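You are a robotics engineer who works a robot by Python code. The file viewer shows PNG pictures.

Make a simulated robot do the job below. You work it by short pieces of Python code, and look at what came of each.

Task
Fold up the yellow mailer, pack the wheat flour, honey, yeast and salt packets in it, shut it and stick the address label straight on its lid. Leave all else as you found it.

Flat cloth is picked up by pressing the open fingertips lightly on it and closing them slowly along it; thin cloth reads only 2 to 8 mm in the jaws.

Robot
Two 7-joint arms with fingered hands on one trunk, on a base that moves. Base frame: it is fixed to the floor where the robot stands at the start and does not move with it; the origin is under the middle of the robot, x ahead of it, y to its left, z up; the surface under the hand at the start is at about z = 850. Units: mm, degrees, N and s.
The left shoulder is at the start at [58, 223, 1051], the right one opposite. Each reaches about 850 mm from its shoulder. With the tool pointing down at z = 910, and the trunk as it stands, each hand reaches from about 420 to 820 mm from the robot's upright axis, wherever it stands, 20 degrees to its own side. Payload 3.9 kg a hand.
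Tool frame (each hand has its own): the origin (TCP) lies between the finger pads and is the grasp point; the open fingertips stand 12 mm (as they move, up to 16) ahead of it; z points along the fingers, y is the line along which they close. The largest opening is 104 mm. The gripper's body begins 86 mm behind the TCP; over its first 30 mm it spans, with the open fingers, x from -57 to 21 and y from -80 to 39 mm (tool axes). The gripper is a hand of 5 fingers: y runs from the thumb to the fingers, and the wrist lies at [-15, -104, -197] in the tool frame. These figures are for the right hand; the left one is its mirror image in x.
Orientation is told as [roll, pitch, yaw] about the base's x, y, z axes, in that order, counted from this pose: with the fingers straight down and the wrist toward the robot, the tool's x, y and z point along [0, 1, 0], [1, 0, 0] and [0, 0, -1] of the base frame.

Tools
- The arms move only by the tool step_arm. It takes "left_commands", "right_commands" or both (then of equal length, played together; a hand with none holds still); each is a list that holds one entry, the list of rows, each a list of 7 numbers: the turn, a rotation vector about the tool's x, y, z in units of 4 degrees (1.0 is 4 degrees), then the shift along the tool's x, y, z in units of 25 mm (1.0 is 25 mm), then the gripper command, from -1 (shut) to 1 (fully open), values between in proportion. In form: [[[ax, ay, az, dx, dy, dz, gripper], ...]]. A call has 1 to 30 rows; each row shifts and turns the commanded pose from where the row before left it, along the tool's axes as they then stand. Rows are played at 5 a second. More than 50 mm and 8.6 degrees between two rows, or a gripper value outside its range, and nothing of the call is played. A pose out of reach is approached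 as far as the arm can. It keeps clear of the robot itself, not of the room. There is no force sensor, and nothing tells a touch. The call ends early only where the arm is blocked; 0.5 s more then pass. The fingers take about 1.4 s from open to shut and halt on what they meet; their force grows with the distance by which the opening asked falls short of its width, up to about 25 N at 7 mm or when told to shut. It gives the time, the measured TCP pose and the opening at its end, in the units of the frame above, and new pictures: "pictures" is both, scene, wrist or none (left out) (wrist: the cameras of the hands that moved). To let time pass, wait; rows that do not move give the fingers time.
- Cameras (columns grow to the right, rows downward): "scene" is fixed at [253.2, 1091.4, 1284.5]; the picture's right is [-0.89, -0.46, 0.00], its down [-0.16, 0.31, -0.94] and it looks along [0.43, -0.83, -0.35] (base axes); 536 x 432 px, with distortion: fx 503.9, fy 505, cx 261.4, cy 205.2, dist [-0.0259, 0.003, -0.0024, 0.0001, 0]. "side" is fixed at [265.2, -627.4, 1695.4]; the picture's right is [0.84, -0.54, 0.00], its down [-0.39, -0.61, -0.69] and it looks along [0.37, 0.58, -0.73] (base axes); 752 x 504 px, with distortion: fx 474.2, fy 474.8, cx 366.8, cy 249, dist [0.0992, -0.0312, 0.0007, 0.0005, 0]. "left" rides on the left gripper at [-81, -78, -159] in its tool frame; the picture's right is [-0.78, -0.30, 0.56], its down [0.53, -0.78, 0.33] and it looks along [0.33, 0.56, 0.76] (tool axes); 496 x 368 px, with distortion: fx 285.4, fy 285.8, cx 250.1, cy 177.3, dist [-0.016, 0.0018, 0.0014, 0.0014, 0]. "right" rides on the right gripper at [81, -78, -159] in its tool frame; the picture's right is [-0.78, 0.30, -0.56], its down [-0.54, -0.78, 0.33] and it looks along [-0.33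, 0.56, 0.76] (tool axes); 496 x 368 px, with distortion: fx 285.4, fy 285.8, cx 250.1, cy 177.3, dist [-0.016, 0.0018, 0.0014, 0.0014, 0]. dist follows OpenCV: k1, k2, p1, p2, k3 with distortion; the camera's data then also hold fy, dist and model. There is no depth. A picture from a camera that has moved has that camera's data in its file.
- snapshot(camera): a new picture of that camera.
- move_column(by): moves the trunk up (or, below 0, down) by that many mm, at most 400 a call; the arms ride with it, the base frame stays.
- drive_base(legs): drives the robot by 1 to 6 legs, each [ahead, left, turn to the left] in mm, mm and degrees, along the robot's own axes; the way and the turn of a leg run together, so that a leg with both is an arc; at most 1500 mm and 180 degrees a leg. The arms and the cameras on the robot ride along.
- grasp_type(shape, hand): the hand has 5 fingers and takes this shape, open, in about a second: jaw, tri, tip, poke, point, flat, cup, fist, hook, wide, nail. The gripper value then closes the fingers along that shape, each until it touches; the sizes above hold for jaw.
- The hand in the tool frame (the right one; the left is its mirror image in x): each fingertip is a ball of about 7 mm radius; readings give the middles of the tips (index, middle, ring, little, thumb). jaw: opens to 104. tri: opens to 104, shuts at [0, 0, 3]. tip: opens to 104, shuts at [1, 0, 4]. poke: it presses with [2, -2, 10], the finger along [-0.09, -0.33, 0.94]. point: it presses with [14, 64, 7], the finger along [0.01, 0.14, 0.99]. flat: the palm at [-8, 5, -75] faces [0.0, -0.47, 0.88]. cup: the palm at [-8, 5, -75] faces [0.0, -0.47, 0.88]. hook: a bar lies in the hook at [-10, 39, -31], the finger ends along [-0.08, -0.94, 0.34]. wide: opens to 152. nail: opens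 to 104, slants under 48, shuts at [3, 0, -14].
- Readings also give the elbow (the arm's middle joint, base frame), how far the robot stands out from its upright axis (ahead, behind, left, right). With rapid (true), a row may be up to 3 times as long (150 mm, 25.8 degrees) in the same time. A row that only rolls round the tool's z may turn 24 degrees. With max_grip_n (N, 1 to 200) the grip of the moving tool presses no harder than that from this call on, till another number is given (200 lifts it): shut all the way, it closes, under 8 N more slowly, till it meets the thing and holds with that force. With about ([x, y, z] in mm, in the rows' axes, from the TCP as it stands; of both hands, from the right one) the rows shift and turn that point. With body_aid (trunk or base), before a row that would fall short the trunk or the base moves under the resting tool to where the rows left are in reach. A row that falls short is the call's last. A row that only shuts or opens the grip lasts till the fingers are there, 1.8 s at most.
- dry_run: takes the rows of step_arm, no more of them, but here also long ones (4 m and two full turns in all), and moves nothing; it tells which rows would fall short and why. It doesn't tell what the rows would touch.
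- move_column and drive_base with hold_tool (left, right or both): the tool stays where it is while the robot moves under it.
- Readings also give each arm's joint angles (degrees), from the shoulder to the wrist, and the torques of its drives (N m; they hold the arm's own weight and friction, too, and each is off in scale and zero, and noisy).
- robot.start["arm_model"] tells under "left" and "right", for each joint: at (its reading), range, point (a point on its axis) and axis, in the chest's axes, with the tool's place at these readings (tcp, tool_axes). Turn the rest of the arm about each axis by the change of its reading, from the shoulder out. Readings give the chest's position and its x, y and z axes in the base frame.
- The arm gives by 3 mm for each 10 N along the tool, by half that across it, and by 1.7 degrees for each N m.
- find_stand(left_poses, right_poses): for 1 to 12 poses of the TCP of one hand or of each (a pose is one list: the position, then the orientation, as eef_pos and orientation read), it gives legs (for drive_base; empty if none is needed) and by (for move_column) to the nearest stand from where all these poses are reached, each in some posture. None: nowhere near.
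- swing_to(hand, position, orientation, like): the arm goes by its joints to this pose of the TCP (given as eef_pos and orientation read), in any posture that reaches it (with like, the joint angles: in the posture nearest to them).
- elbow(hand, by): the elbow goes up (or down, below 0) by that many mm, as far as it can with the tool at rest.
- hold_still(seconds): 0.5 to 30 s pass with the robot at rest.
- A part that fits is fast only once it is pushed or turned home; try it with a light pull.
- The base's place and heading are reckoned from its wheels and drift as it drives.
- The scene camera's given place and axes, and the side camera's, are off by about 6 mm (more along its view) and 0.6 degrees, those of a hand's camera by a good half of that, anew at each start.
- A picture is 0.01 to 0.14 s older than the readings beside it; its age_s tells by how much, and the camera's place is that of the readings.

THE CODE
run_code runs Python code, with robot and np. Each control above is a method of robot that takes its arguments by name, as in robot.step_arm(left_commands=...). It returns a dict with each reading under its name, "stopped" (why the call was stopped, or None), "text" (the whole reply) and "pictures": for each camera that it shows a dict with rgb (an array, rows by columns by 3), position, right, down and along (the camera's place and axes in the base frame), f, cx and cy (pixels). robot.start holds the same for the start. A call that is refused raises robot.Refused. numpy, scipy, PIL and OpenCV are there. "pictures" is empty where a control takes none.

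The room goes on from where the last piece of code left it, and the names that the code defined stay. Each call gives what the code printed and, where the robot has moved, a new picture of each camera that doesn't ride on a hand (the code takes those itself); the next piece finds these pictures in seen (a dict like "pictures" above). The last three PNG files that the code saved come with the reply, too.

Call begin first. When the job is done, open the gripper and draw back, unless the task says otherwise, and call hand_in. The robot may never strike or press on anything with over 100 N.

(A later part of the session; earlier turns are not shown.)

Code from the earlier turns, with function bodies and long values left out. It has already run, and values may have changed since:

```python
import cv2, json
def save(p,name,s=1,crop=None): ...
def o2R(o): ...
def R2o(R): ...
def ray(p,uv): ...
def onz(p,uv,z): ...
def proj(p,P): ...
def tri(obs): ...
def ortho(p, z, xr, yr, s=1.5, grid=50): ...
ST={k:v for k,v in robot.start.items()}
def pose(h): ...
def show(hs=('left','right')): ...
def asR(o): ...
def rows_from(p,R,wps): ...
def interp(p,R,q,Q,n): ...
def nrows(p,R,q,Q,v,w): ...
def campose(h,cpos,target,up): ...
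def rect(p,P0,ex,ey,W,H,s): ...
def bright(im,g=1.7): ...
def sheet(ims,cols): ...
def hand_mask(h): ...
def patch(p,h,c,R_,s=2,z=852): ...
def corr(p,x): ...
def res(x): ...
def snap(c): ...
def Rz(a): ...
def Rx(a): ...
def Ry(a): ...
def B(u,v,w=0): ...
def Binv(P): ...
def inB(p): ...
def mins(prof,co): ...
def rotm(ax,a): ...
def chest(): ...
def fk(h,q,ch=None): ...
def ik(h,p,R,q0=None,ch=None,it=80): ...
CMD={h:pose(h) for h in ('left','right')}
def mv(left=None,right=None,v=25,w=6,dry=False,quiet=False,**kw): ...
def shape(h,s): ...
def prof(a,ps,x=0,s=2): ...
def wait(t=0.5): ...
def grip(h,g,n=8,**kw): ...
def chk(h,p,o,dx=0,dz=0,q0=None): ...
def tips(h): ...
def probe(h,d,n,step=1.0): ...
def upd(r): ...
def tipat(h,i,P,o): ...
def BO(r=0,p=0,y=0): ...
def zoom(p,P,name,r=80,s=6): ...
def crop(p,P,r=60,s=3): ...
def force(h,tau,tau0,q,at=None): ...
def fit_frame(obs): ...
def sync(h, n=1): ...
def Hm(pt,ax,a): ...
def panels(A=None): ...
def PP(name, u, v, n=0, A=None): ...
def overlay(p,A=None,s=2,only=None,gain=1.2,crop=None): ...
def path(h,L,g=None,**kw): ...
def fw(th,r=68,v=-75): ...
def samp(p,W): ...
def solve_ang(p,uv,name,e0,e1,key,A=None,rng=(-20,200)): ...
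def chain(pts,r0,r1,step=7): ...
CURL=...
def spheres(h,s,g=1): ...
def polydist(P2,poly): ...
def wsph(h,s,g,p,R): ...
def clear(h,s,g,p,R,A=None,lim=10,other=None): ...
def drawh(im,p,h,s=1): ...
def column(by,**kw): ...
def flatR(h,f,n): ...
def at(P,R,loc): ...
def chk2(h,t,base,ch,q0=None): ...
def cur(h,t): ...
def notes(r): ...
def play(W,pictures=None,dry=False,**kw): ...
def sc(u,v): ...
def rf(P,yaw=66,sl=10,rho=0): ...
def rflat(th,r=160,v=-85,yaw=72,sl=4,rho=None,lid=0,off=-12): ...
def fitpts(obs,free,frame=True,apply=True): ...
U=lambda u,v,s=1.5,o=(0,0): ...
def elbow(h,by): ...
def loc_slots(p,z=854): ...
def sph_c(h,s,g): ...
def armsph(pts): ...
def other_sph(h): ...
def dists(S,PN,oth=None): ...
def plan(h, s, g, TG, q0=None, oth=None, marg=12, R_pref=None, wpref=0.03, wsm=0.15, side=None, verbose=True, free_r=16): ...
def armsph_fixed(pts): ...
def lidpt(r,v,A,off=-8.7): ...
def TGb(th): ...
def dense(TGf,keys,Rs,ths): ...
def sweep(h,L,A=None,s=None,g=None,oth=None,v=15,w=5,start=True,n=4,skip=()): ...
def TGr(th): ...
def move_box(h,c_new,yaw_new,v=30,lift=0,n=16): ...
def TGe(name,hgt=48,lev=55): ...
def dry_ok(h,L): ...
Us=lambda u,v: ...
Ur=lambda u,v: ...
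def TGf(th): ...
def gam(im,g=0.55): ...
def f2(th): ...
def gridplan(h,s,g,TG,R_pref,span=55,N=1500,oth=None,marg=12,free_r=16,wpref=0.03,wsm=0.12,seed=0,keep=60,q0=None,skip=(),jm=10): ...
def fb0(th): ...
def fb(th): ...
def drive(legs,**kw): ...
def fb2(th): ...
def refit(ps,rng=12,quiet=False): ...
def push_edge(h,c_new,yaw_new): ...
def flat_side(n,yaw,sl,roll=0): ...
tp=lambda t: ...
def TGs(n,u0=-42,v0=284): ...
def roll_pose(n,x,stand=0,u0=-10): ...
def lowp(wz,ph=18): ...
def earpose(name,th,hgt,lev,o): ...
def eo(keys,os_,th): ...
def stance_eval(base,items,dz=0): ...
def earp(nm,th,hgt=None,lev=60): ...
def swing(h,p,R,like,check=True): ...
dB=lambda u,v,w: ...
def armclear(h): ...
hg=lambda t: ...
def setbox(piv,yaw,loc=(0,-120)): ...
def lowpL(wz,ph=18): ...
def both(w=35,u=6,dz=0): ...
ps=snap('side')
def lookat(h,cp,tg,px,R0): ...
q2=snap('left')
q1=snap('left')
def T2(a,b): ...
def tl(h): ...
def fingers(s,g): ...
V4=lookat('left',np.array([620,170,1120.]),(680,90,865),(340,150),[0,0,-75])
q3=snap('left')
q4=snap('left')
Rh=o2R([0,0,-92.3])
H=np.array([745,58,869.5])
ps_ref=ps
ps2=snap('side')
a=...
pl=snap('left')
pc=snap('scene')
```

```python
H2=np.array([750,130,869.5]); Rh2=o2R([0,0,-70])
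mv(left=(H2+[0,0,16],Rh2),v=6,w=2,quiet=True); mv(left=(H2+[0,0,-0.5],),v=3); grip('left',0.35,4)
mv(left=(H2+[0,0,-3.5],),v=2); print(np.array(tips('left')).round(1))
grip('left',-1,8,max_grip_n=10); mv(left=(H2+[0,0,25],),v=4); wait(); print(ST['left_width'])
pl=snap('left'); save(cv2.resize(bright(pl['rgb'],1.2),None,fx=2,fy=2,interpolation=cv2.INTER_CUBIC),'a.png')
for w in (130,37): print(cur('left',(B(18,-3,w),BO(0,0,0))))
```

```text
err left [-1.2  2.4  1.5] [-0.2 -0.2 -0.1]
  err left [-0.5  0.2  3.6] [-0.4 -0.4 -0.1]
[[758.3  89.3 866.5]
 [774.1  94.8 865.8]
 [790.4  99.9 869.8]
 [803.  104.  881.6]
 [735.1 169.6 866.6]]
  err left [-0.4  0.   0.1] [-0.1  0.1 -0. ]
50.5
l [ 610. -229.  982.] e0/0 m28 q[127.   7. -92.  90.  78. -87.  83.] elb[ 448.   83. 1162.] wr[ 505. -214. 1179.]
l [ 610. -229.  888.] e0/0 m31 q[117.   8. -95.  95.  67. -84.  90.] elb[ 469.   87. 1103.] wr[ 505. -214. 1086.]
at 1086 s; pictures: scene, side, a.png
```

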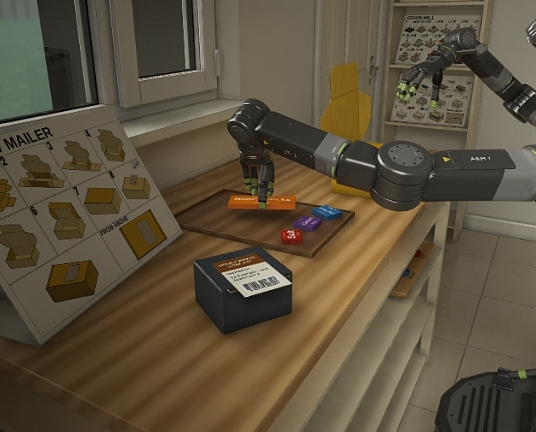

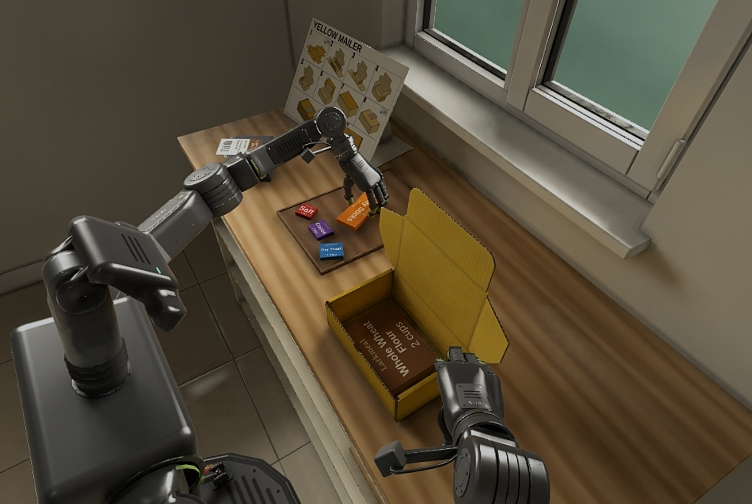

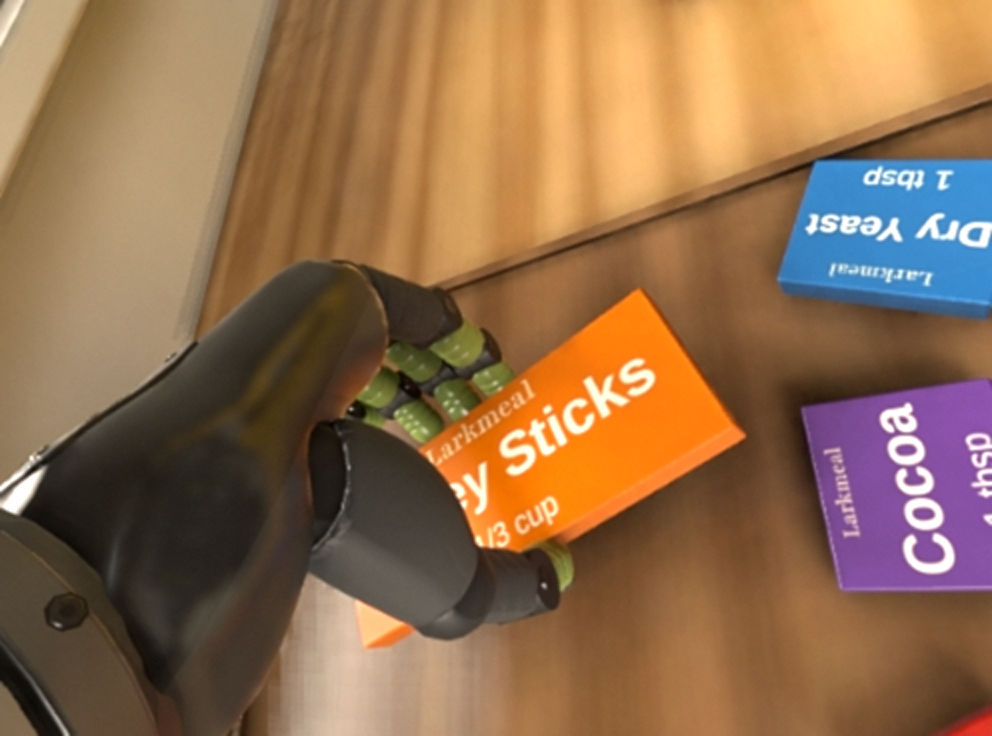

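```python
R=BO(0,0,0)
L=[(np.array([720,140,960.]),Rh2),(np.array([590,60,995.]),o2R([0,0,-20])),(B(-10,20,140),R),(B(16,-4,110),R),(B(17,-4,36),R)]
sweep('left',L,g=0.0,n=5)
mv(left=L[0],v=10,quiet=True); mv(left=L[1],v=12,w=4,quiet=True); mv(left=L[2],v=12,w=3,quiet=True); mv(left=L[3],v=8,quiet=True); wait()
pl=snap('left'); save(overlay(pl,s=2),'a.png'); print(ST['left_width'])
mv(left=(B(17,-4,48),),v=7,quiet=True); mv(left=L[4],v=2.5); wait()
pl=snap('left'); save(overlay(pl,s=2),'b.png');pr=snap('right'); save(overlay(pr,s=2,gain=1.5,only=['none']),'c.png')
```

```text
sweep left [(14.8, 'back', 'middle', 4), (16.1, 'lid', 'middle', 4), (22.0, 'base', 'middle', 4), (24.4, 'obst0', 'middle', 0), (24.8, 'obst3', 'middle', 4)]
50.4
  err left [-2.1 -0.3  0.6] [-0.4  0.  -0.3]
at 1104 s; pictures: scene, side, a.png, b.png, c.png
```

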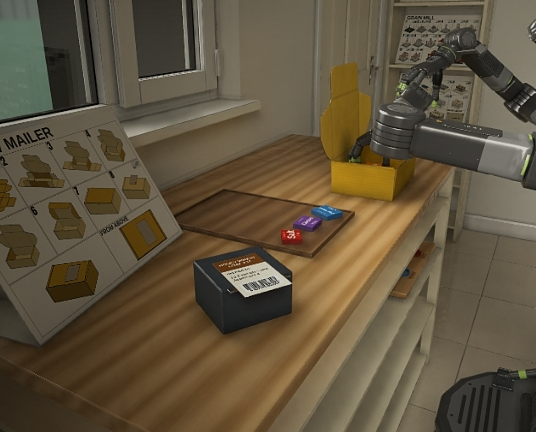

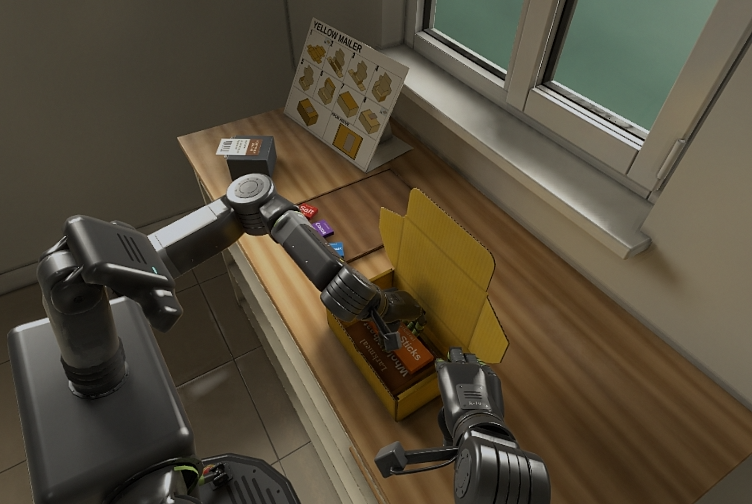

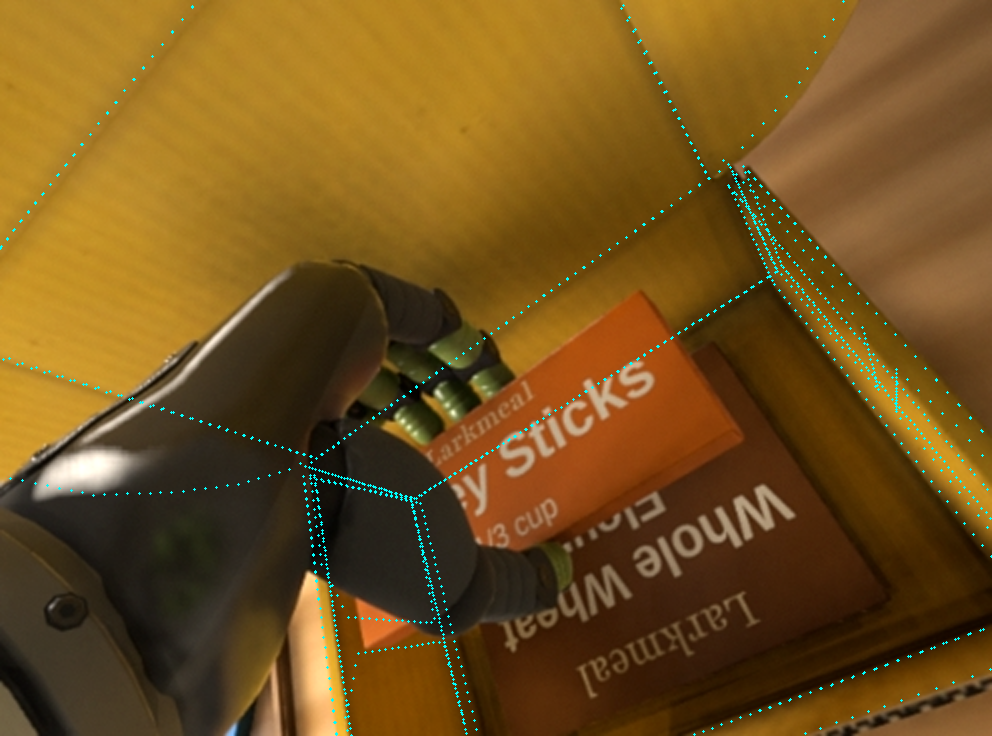

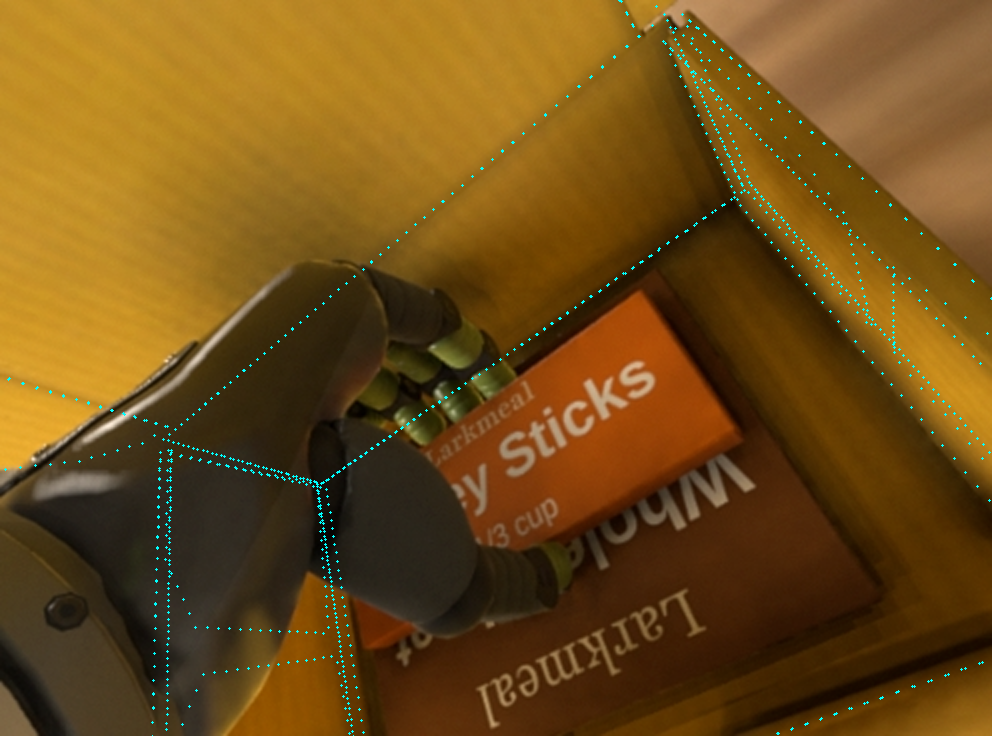

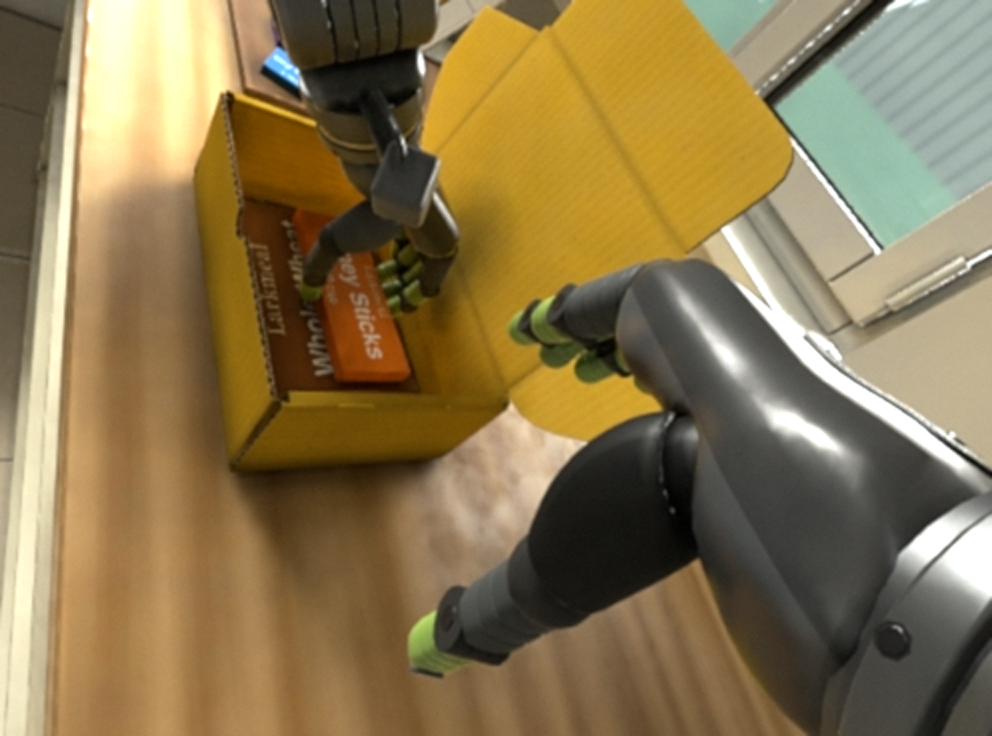

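```python
mv(left=(B(19,-4,34.5),),v=2); grip('left',0.22,5); mv(left=(B(18,-4,55),),v=5,quiet=True); mv(left=(B(5,0,135),),v=12,quiet=True)
pl=snap('left'); save(overlay(pl,s=2,gain=1.6),'a.png')
mv(left=(B(-20,120,150),[0,0,-20]),v=20,quiet=True)
shape('left','tri')
mv(left=V4,v=20,w=6); q4=snap('left'); save(ortho(q4,868.5,(570,700),(20,280),4,grid=20),'c.png'); print(tl('left'))
grip('left',0.2,6); wait(); print(ST['left_width'],tl('left'))
```

```text
err left [0.4 0.9 0.5] [-0.4  0.  -0.3]
  err left [-2.2  0.5  0.1] [-0.5 -0.2  0. ]
[[-9, 58, 4], [9, 60, 4], [25, -8, -55], [37, -8, -60], [0, -60, 1]]
61.4 [[-9, 38, 4], [10, 39, 4], [25, -7, -54], [36, -8, -61], [1, -39, 3]]
at 1119 s; pictures: scene, side, a.png, c.png
```

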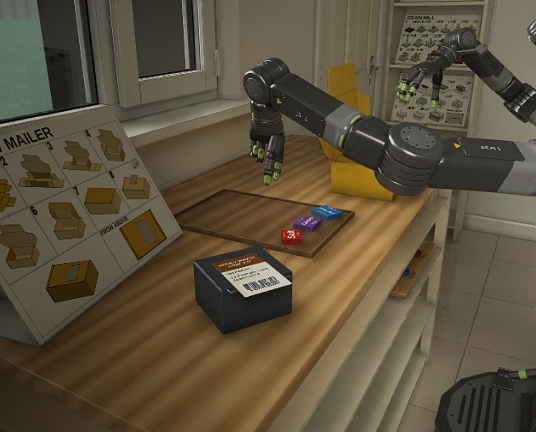

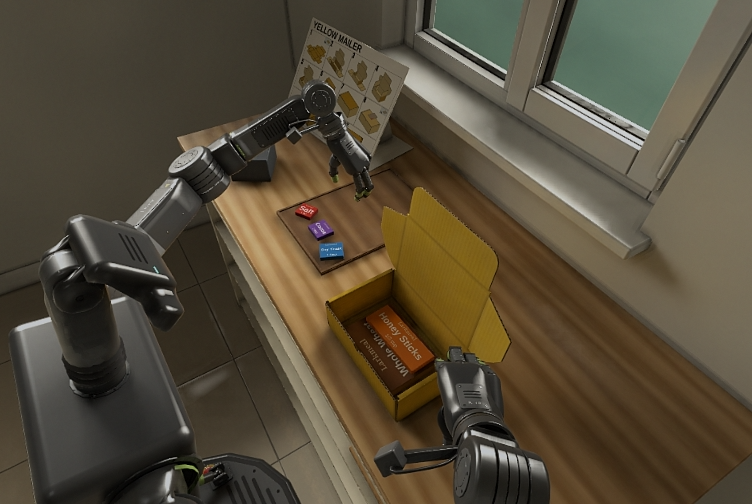

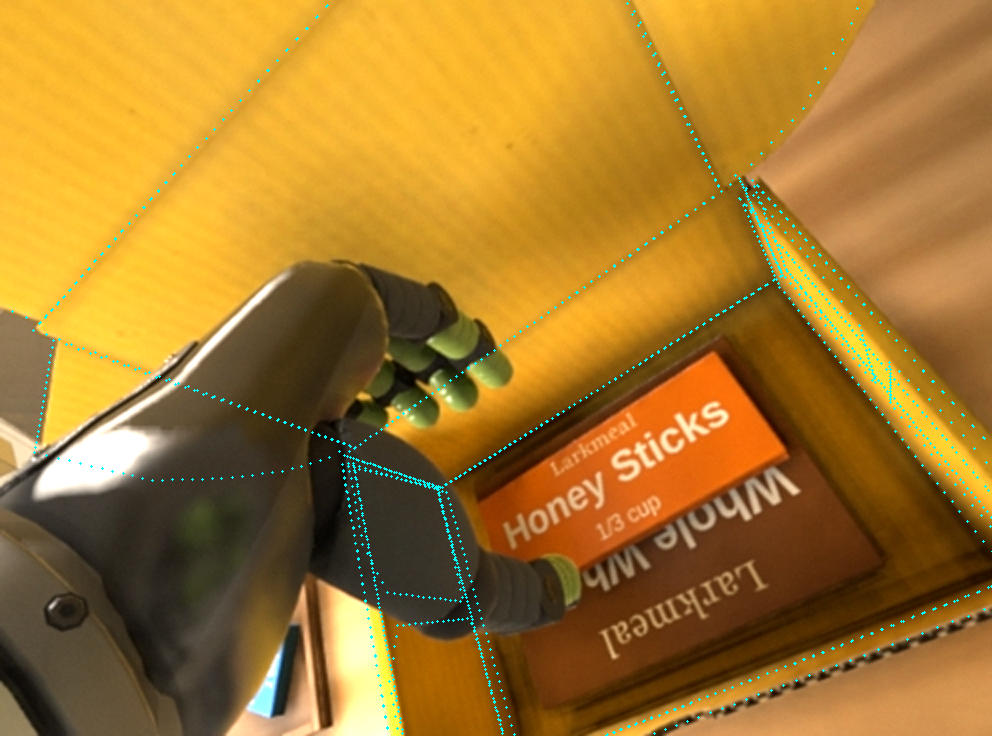

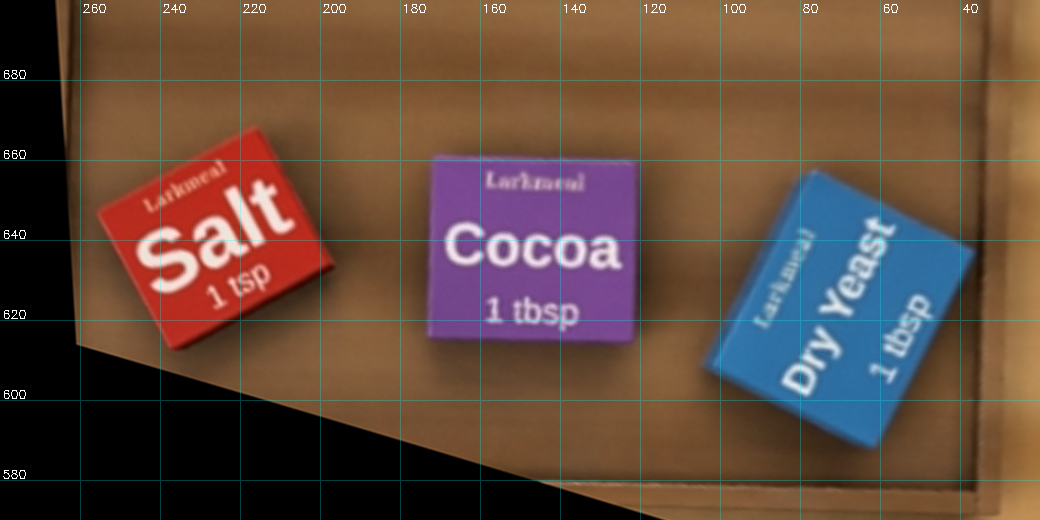

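```python
_f1=fingers
def fingers(s,g):
    if s=='tri':
        J=_f1('jaw',g); return [J[0]+[3,0,0],J[1]+[2,0,0]]+CURL[2:]+[J[4]]
    return _f1(s,g)
def pick(c,yaw,g,z=869.6,n=8):
    R=o2R([0,0,yaw]); p=np.array([c[0],c[1],z])
    mv(left=(p+[0,0,55],R,g),v=15,w=5,quiet=True); mv(left=(p+[0,0,12],),v=10,quiet=True); mv(left=(p,),v=3); print(np.array(tips('left'))[[0,1,4]].round(1))
    grip('left',-1,8,max_grip_n=n); print(ST['left_width']); mv(left=(p+[0,0,20],),v=3); wait(); print(ST['left_width'])
    pl=snap('left'); pc=snap('scene'); save(cv2.resize(bright(pl['rgb'],1.2),None,fx=2,fy=2,interpolation=cv2.INTER_CUBIC),'a.png'); save(cv2.resize(bright(pc['rgb'],1.5)[150:270,200:410],None,fx=5,fy=5,interpolation=cv2.INTER_CUBIC),'b.png')
pick((624,72),-28,0.33)
```

```text
err left [-1.1  0.7 -0.2] [-0.3 -0.3 -0.3]
[[656.1  45.9 865.7]
 [663.8  61.1 865.9]
 [586.6  92.7 866.5]]
50.6
  err left [ 0.   1.9 -2.1] [-0.2 -0.2 -0.3]
50.6
at 1129 s; pictures: scene, side, a.png, b.png
```

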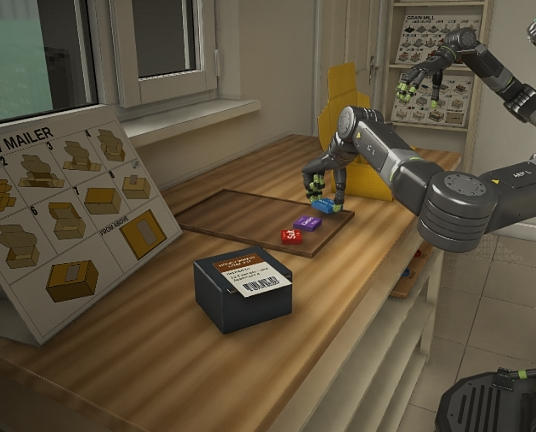

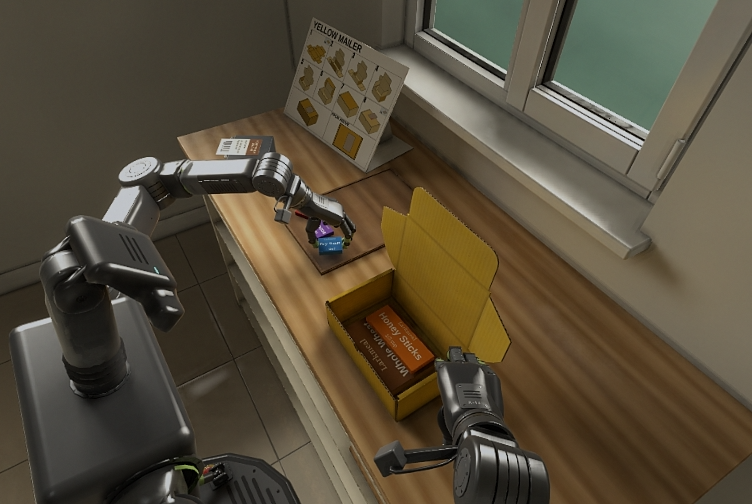

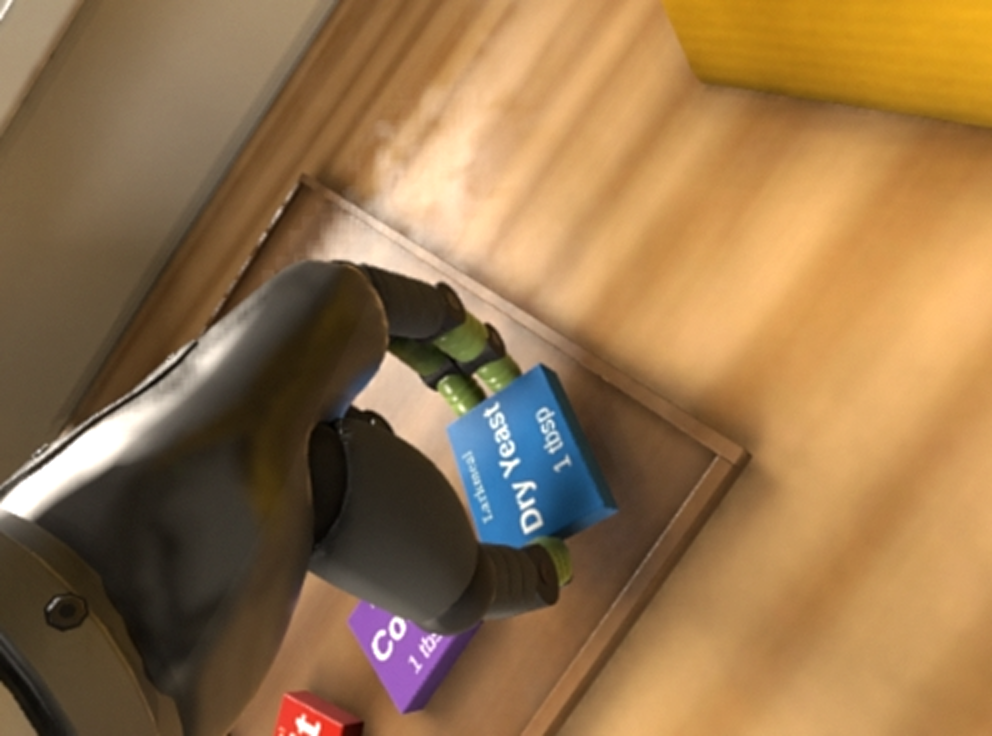

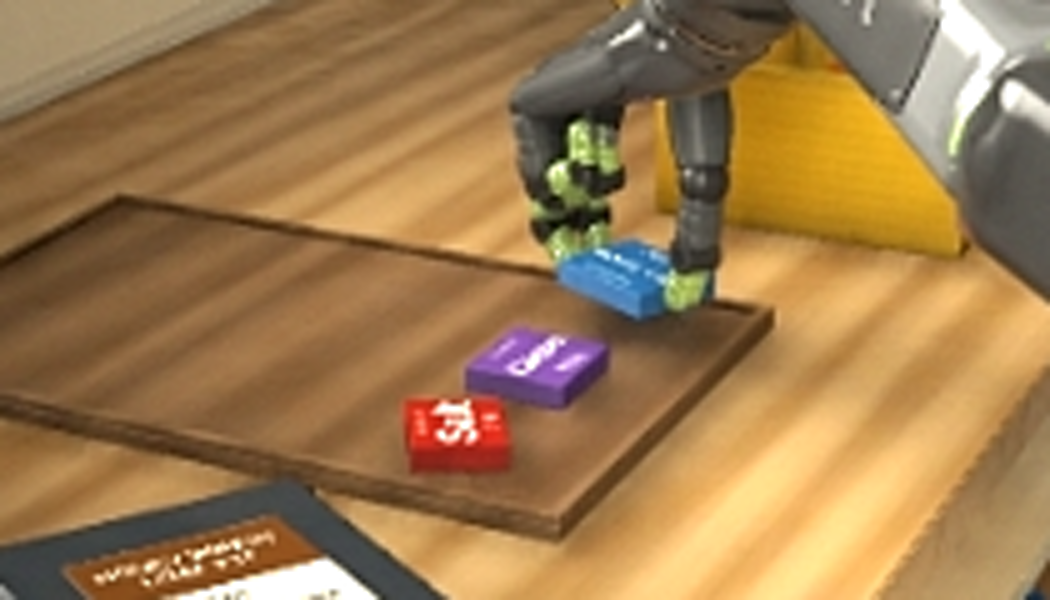

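```python
def put(u,v,g,yaw=-90):
    R=BO(0,0,yaw); p0,R0=CMD['left']
    L=[(np.array([p0[0]-15,p0[1],985.]),R0),(B(-35,130,140),BO(0,0,-60)),(B(u,v,120),R),(B(u,v,35),R)]
    sweep('left',L,g=g,n=4)
    mv(left=L[0],v=12,quiet=True); mv(left=L[1],v=15,w=5,quiet=True); mv(left=L[2],v=15,w=4,quiet=True); mv(left=(B(u,v,52),),v=10,quiet=True); wait()
    pl=snap('left'); save(overlay(pl,s=2,gain=1.7),'a.png'); print(ST['left_width']); return pl
pl=put(-32,-30,0.25)
```

```text
sweep left [(20.0, 'obst0', 'middle', 0), (21.0, 'base', 'middle', 3), (23.8, 'obst3', 'middle', 3), (29.5, 'front', 'index', 3)]
50.4
at 1139 s; pictures: scene, side, a.png
```

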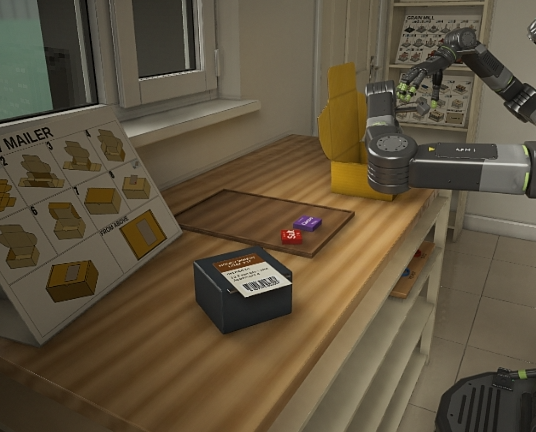

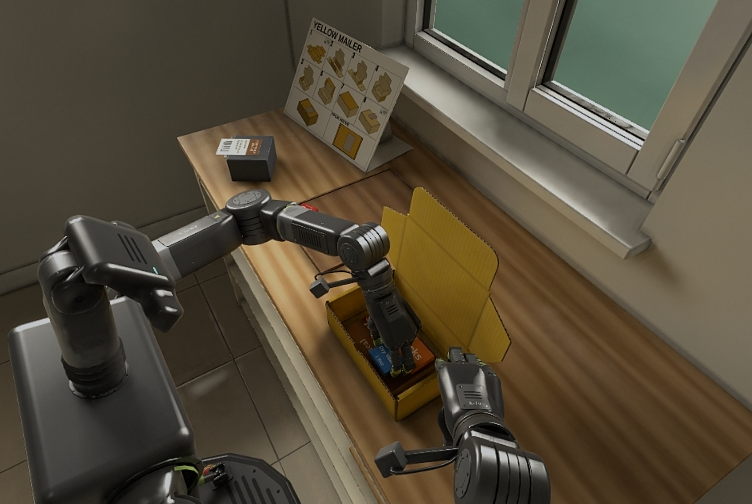

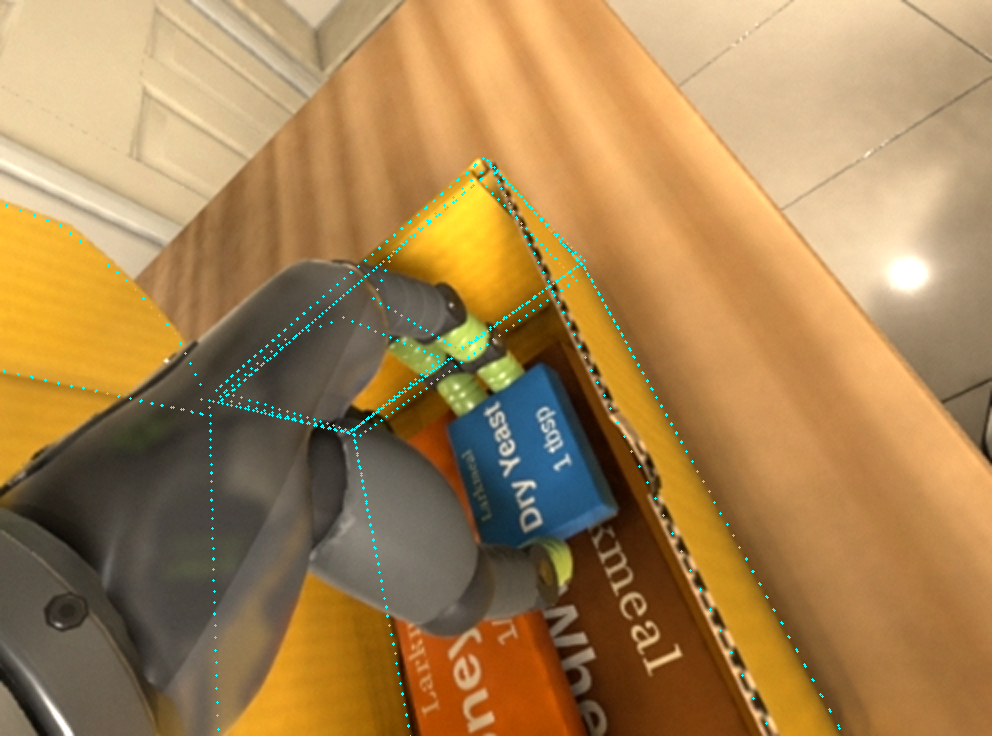

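```python
z=pose('left')[0][2]-1
print('yeast',Binv(np.array([onz(pl,U(*uv,2),z) for uv in [(447,428),(540,364),(601,503)]]).reshape(-1,3)).round(1),'honey edge',Binv(onz(pl,U(548,700,2),851.5+35.5)).round(1),'flour edge',Binv(onz(pl,U(720,680,2),851.5+23)).round(1))
mv(left=(B(-33,-30,35),),v=3); grip('left',0.25,5); mv(left=(B(-33,-30,55),),v=5,quiet=True); mv(left=(B(-33,-20,130),),v=12,quiet=True)
pl=snap('left'); save(overlay(pl,s=2,gain=1.7),'c.png')
mv(left=(B(-35,150,150),[0,0,-45]),v=20,quiet=True); mv(left=([620,200,980],[0,0,20]),v=20,quiet=True)
pick((640.5,226.5),29,0.08)
```

```text
yeast [[-13.6 -55.5  51.9]
 [-57.9 -55.9  51.9]
 [-58.1  -2.8  51.9]] honey edge [[-10.3  37.9  35.5]] flour edge [[-59.5  49.3  23. ]]
  err left [-0.6  0.1  0. ] [-0.2 -0.2 -0.4]
  err left [ 0.7 -0.8 -0.5] [-0.1 -0.  -0.1]
[[676.4 235.1 865.4]
 [668.8 250.8 865.1]
 [609.2 207.9 867.1]]
35.8
  err left [0.6 0.3 0.1] [-0.1  0.  -0.1]
35.3
at 1161 s; pictures: scene, side, c.png, a.png, b.png
```

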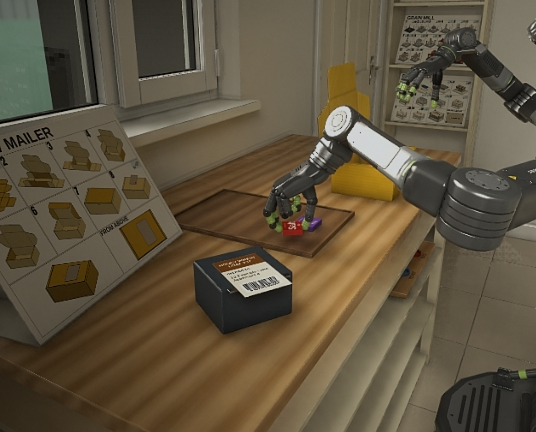

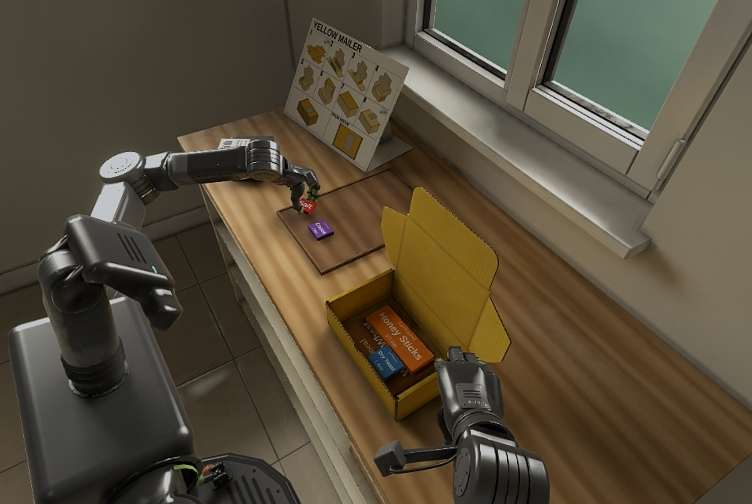

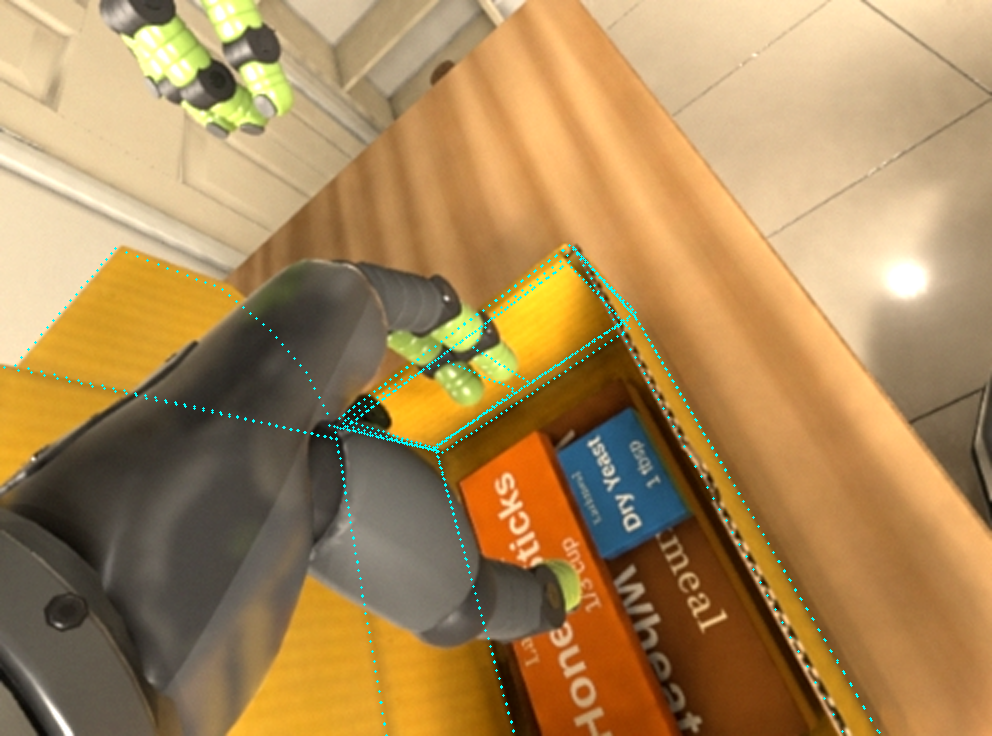

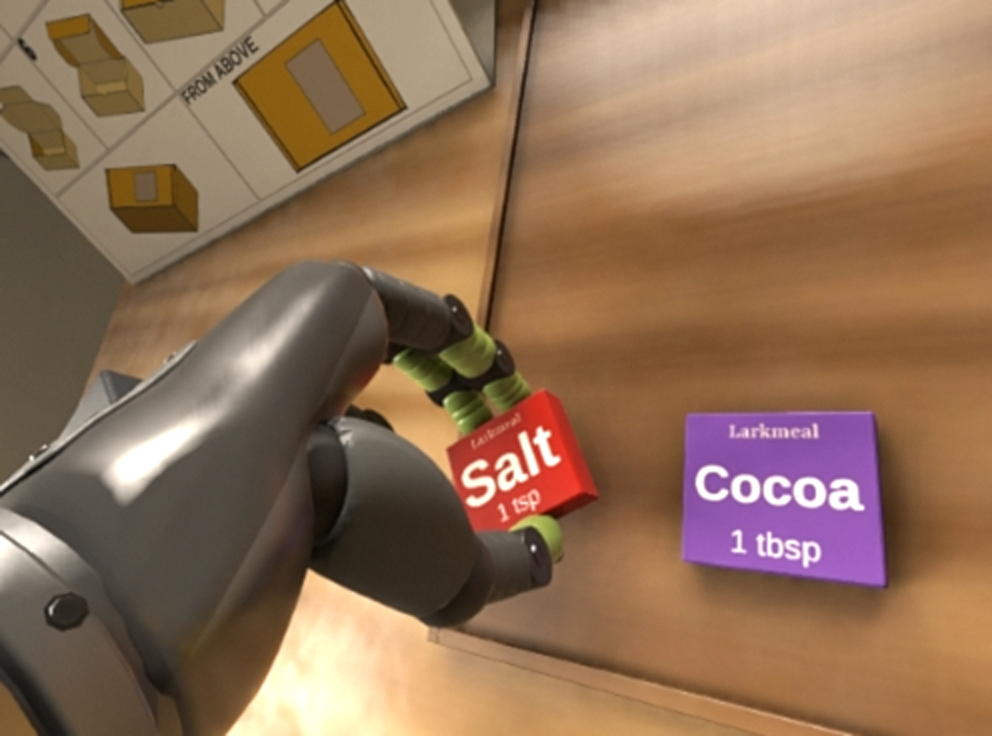

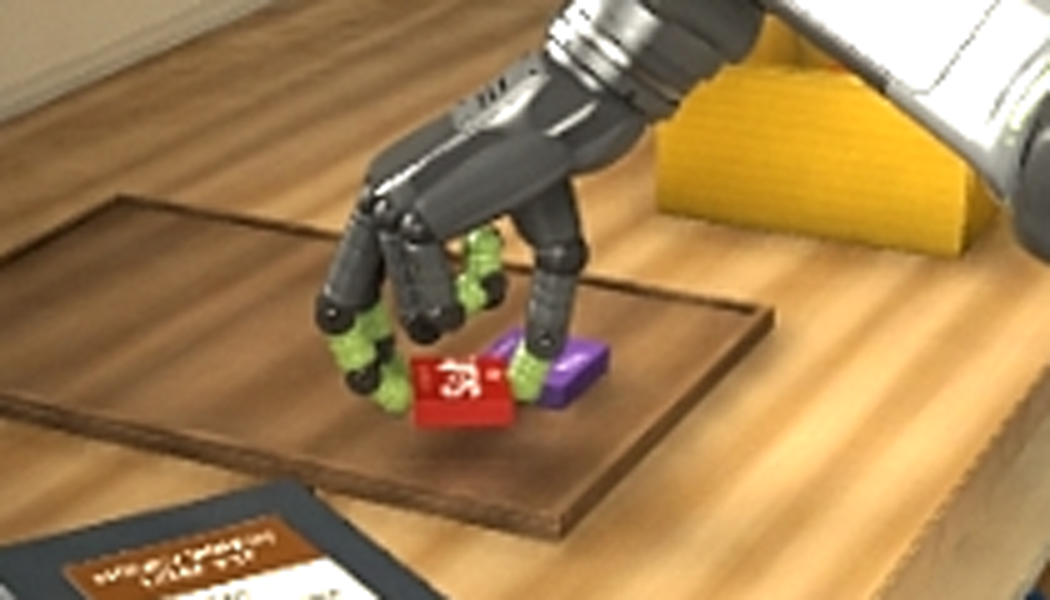

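```python
pl=put(-35,50,-0.05)
z=pose('left')[0][2]-1
mv(left=(B(-35.5,50,35),),v=3); grip('left',-0.02,5); mv(left=(B(-35.5,50,55),),v=5,quiet=True); mv(left=(B(-35,60,135),),v=12,quiet=True)
mv(left=(B(-50,150,170),BO(0,0,-60)),v=20,quiet=True)
pl=snap('left'); save(overlay(pl,s=2,gain=1.5),'c.png'); pr=snap('right'); save(overlay(pr,s=2,gain=1.3),'b.png')
```

```text
sweep left [(19.2, 'iL', 'thumb', 3), (19.3, 'tL', 'thumb', 3), (20.0, 'obst0', 'middle', 0), (21.0, 'base', 'middle', 3)]
33.5
  err left [-2.3 -0.7  3. ] [-0.1 -0.2 -0.3]
at 1181 s; pictures: scene, side, a.png, c.png, b.png
```

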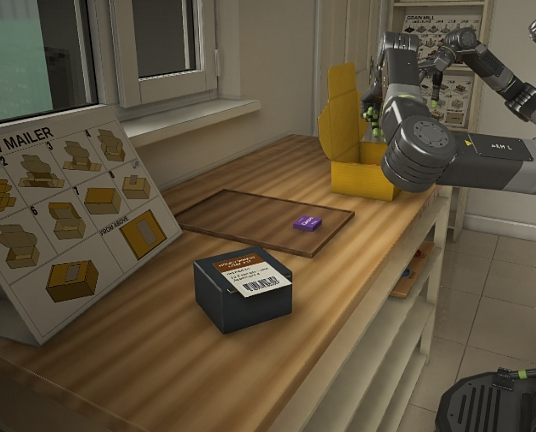

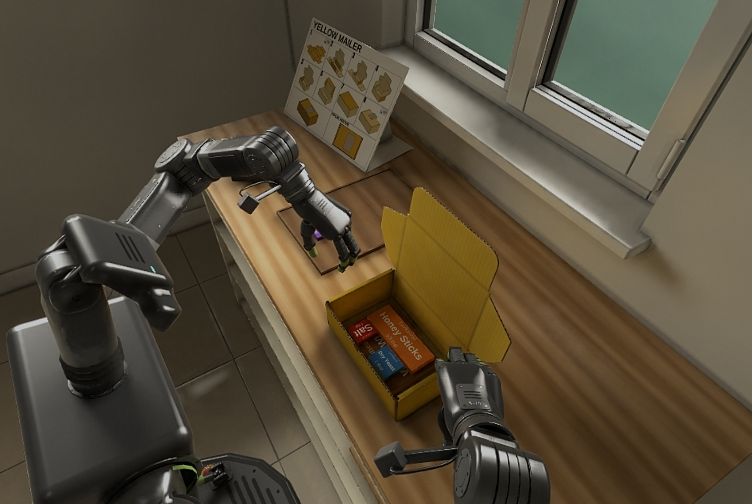

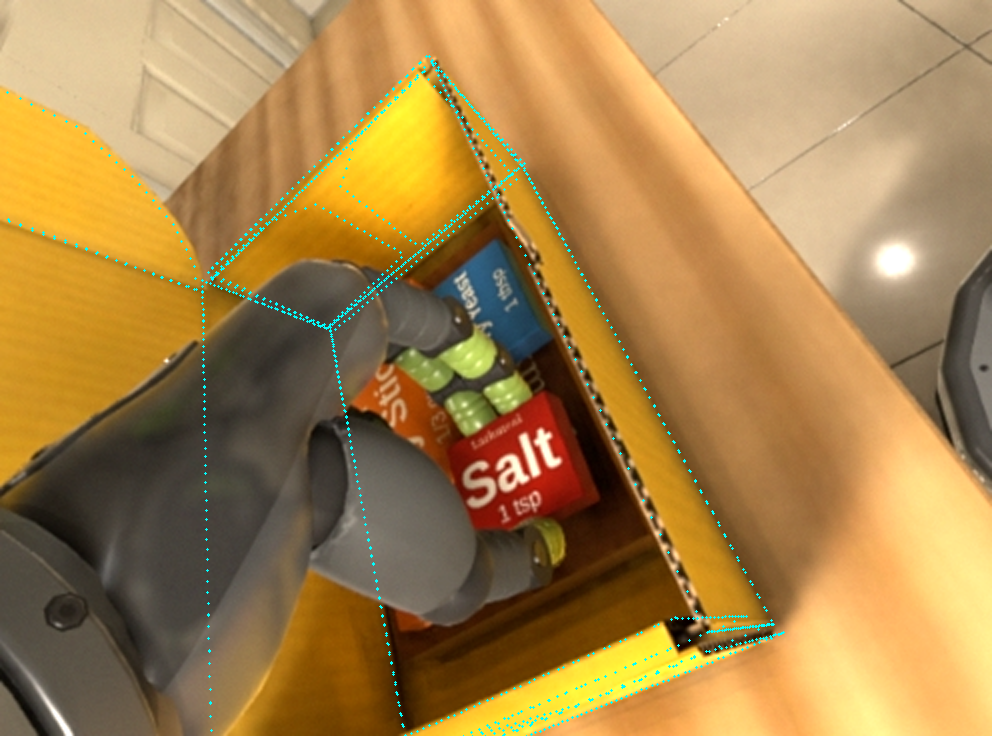

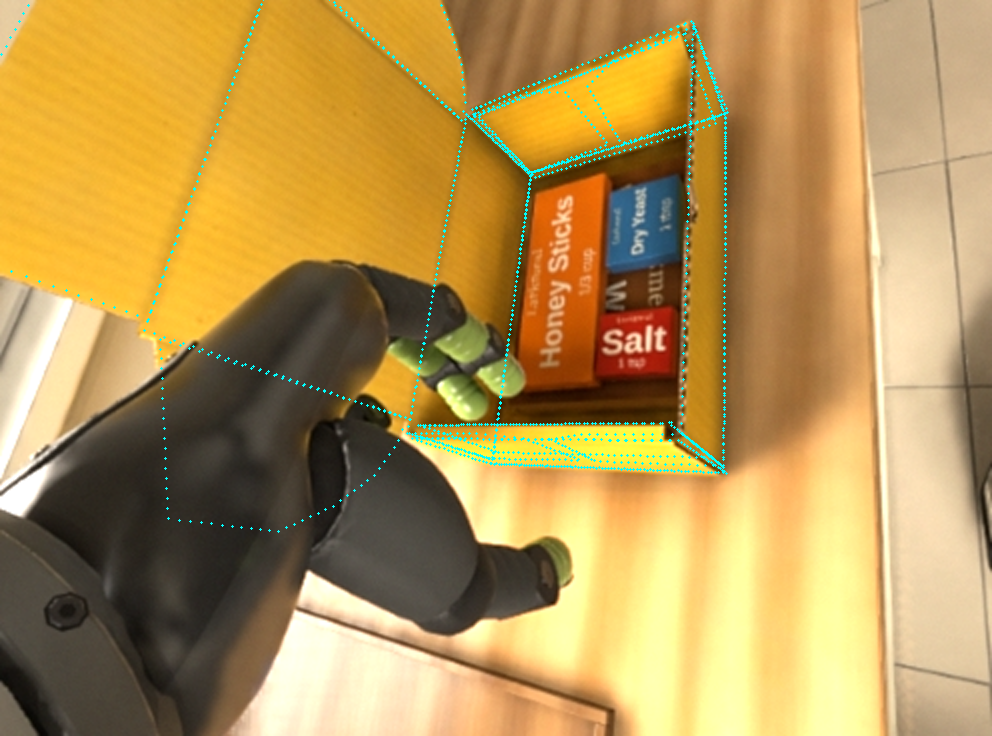

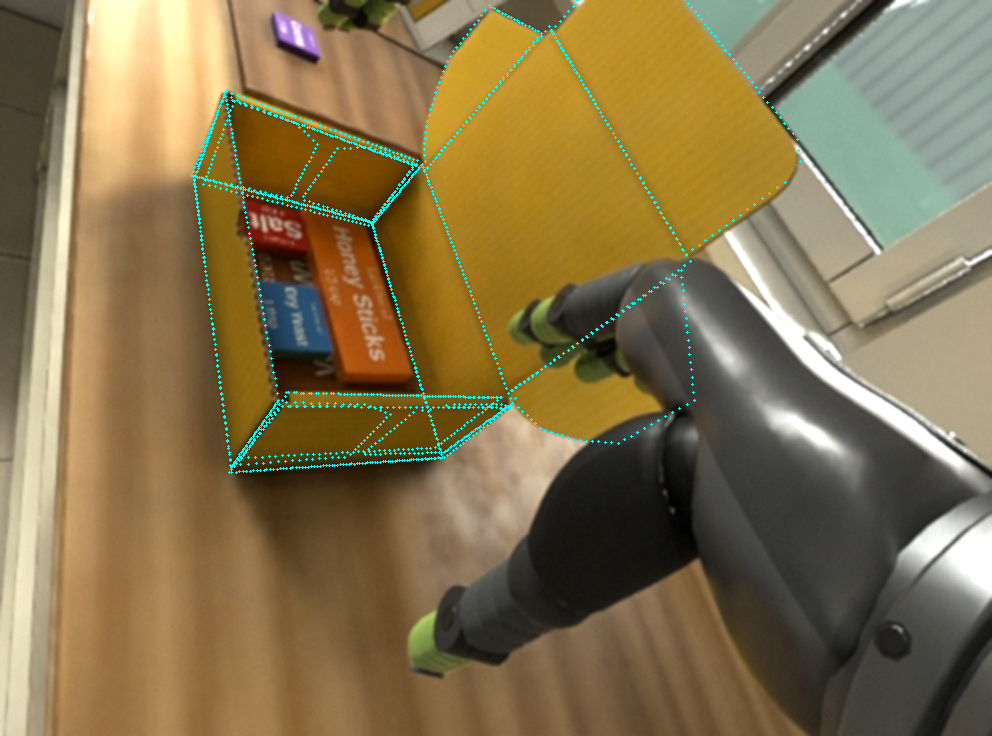

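```python
mv(left=(B(-70,260,200),BO(0,0,-55)),quiet=True,v=20)
drive([[-10,-68,0]])
for h in CMD: CMD[h]=pose(h)
V=lookat('right',B(-215,-40,150),B(-80,0,82),(150,170),[0,-45,10]); print(V[0].round(),R2o(V[1]).round(),cur('right',V)); sweep('right',[V])
```

```text
left cmd err [-3.1 -1.2 -1.8]
right cmd err [-1.6 -1.7  1.5]
base [71.8, -225.7, -0.2]
[ 551. -291.  919.] [  4. -38.  15.] r [ 551. -291.  919.] e0/0 m2 q[ 73.  42. -66. 142.  10. -82.  71.] elb[ 364. -658.  915.] wr[ 363. -370. 1010.]
sweep right [(-3.6, 'front', 'thumb', 0), (1.2, 'fR', 'thumb', 0), (1.7, 'sR', 'thumb', 0), (8.0, 'iR', 'thumb', 0)]
at 1185 s; pictures: scene, side
```

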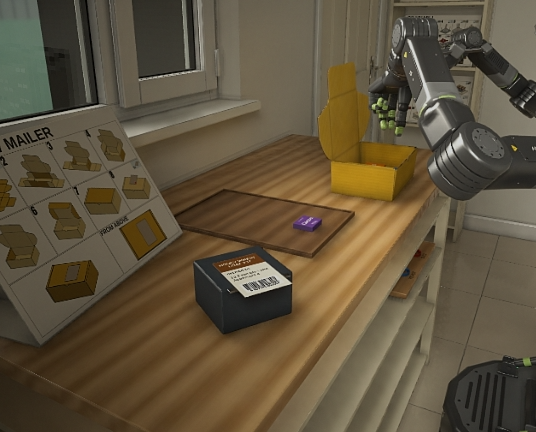

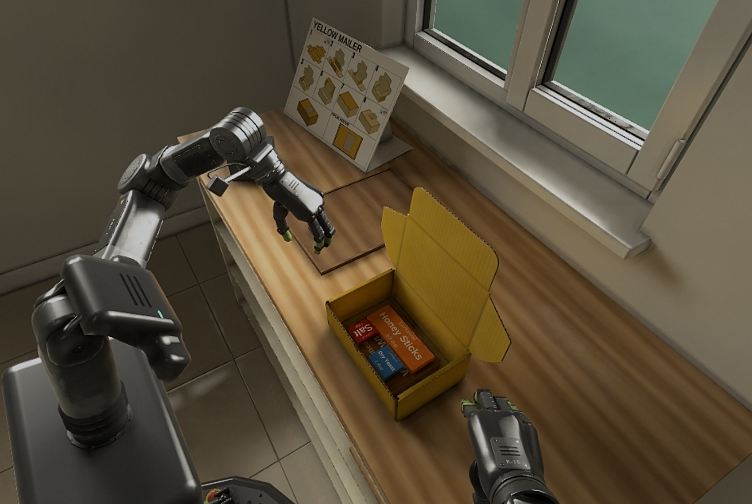

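```python
V=lookat('right',B(-200,-100,215),B(-80,0,82),(130,200),[0,-25,35]); print(V[0].round(),R2o(V[1]).round(),cur('right',V)); m=sweep('right',[V])
if m>15:
    mv(right=V,v=15,w=5); pr=snap('right'); save(overlay(pr,s=2,gain=1.3),'b.png')
    uv=proj(pr,B(-80,0,82))[0]; x0,y0=int(uv[0])-60,int(uv[1])-60
    save(cv2.resize(bright(pr['rgb'],1.6)[max(0,y0):y0+120,max(0,x0):x0+120],None,fx=8,fy=8,interpolation=cv2.INTER_CUBIC),'a.png')
```

```text
[ 551. -290.  962.] [  4. -30.  37.] r [ 551. -290.  962.] e0/0 m11 q[ 86.  52. -60. 133.  52. -56.  48.] elb[ 342. -702.  980.] wr[ 420. -427. 1080.]
sweep right [(-7.5, 'front', 'thumb', 0), (-0.4, 'tR', 'thumb', 0), (0.3, 'iR', 'thumb', 0), (0.4, 'sR', 'thumb', 0)]
at 1185 s; pictures: none, as the robot has not moved
```

```python
V=lookat('right',B(-210,-110,255),B(-80,0,82),(130,200),[0,-25,35]); print(V[0].round(),R2o(V[1]).round(),cur('right',V)); m=sweep('right',[V],g=-0.8)
if m>15:
    grip('right',-0.8,6); mv(right=V,v=15,w=5); pr=snap('right'); save(overlay(pr,s=2,gain=1.3),'b.png')
    uv=proj(pr,B(-80,0,82))[0]; x0,y0=int(uv[0])-60,int(uv[1])-60
    save(cv2.resize(bright(pr['rgb'],1.6)[max(0,y0):y0+120,max(0,x0):x0+120],None,fx=8,fy=8,interpolation=cv2.INTER_CUBIC),'a.png')
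```

```text
[ 533. -305.  989.] [  5. -25.  37.] r [ 533. -305.  989.] e0/0 m12 q[ 95.  55. -61. 132.  66. -60.  46.] elb[ 338. -710. 1017.] wr[ 411. -436. 1123.]
sweep right [(39.4, 'front', 'thumb', 0), (44.2, 'iR', 'thumb', 0), (44.2, 'tR', 'thumb', 0), (47.1, 'sR', 'thumb', 0)]
  err right [ 0.1  1.2 -0.1] [-0.1  0.2 -0.2]
at 1191 s; pictures: scene, side, b.png, a.png
```

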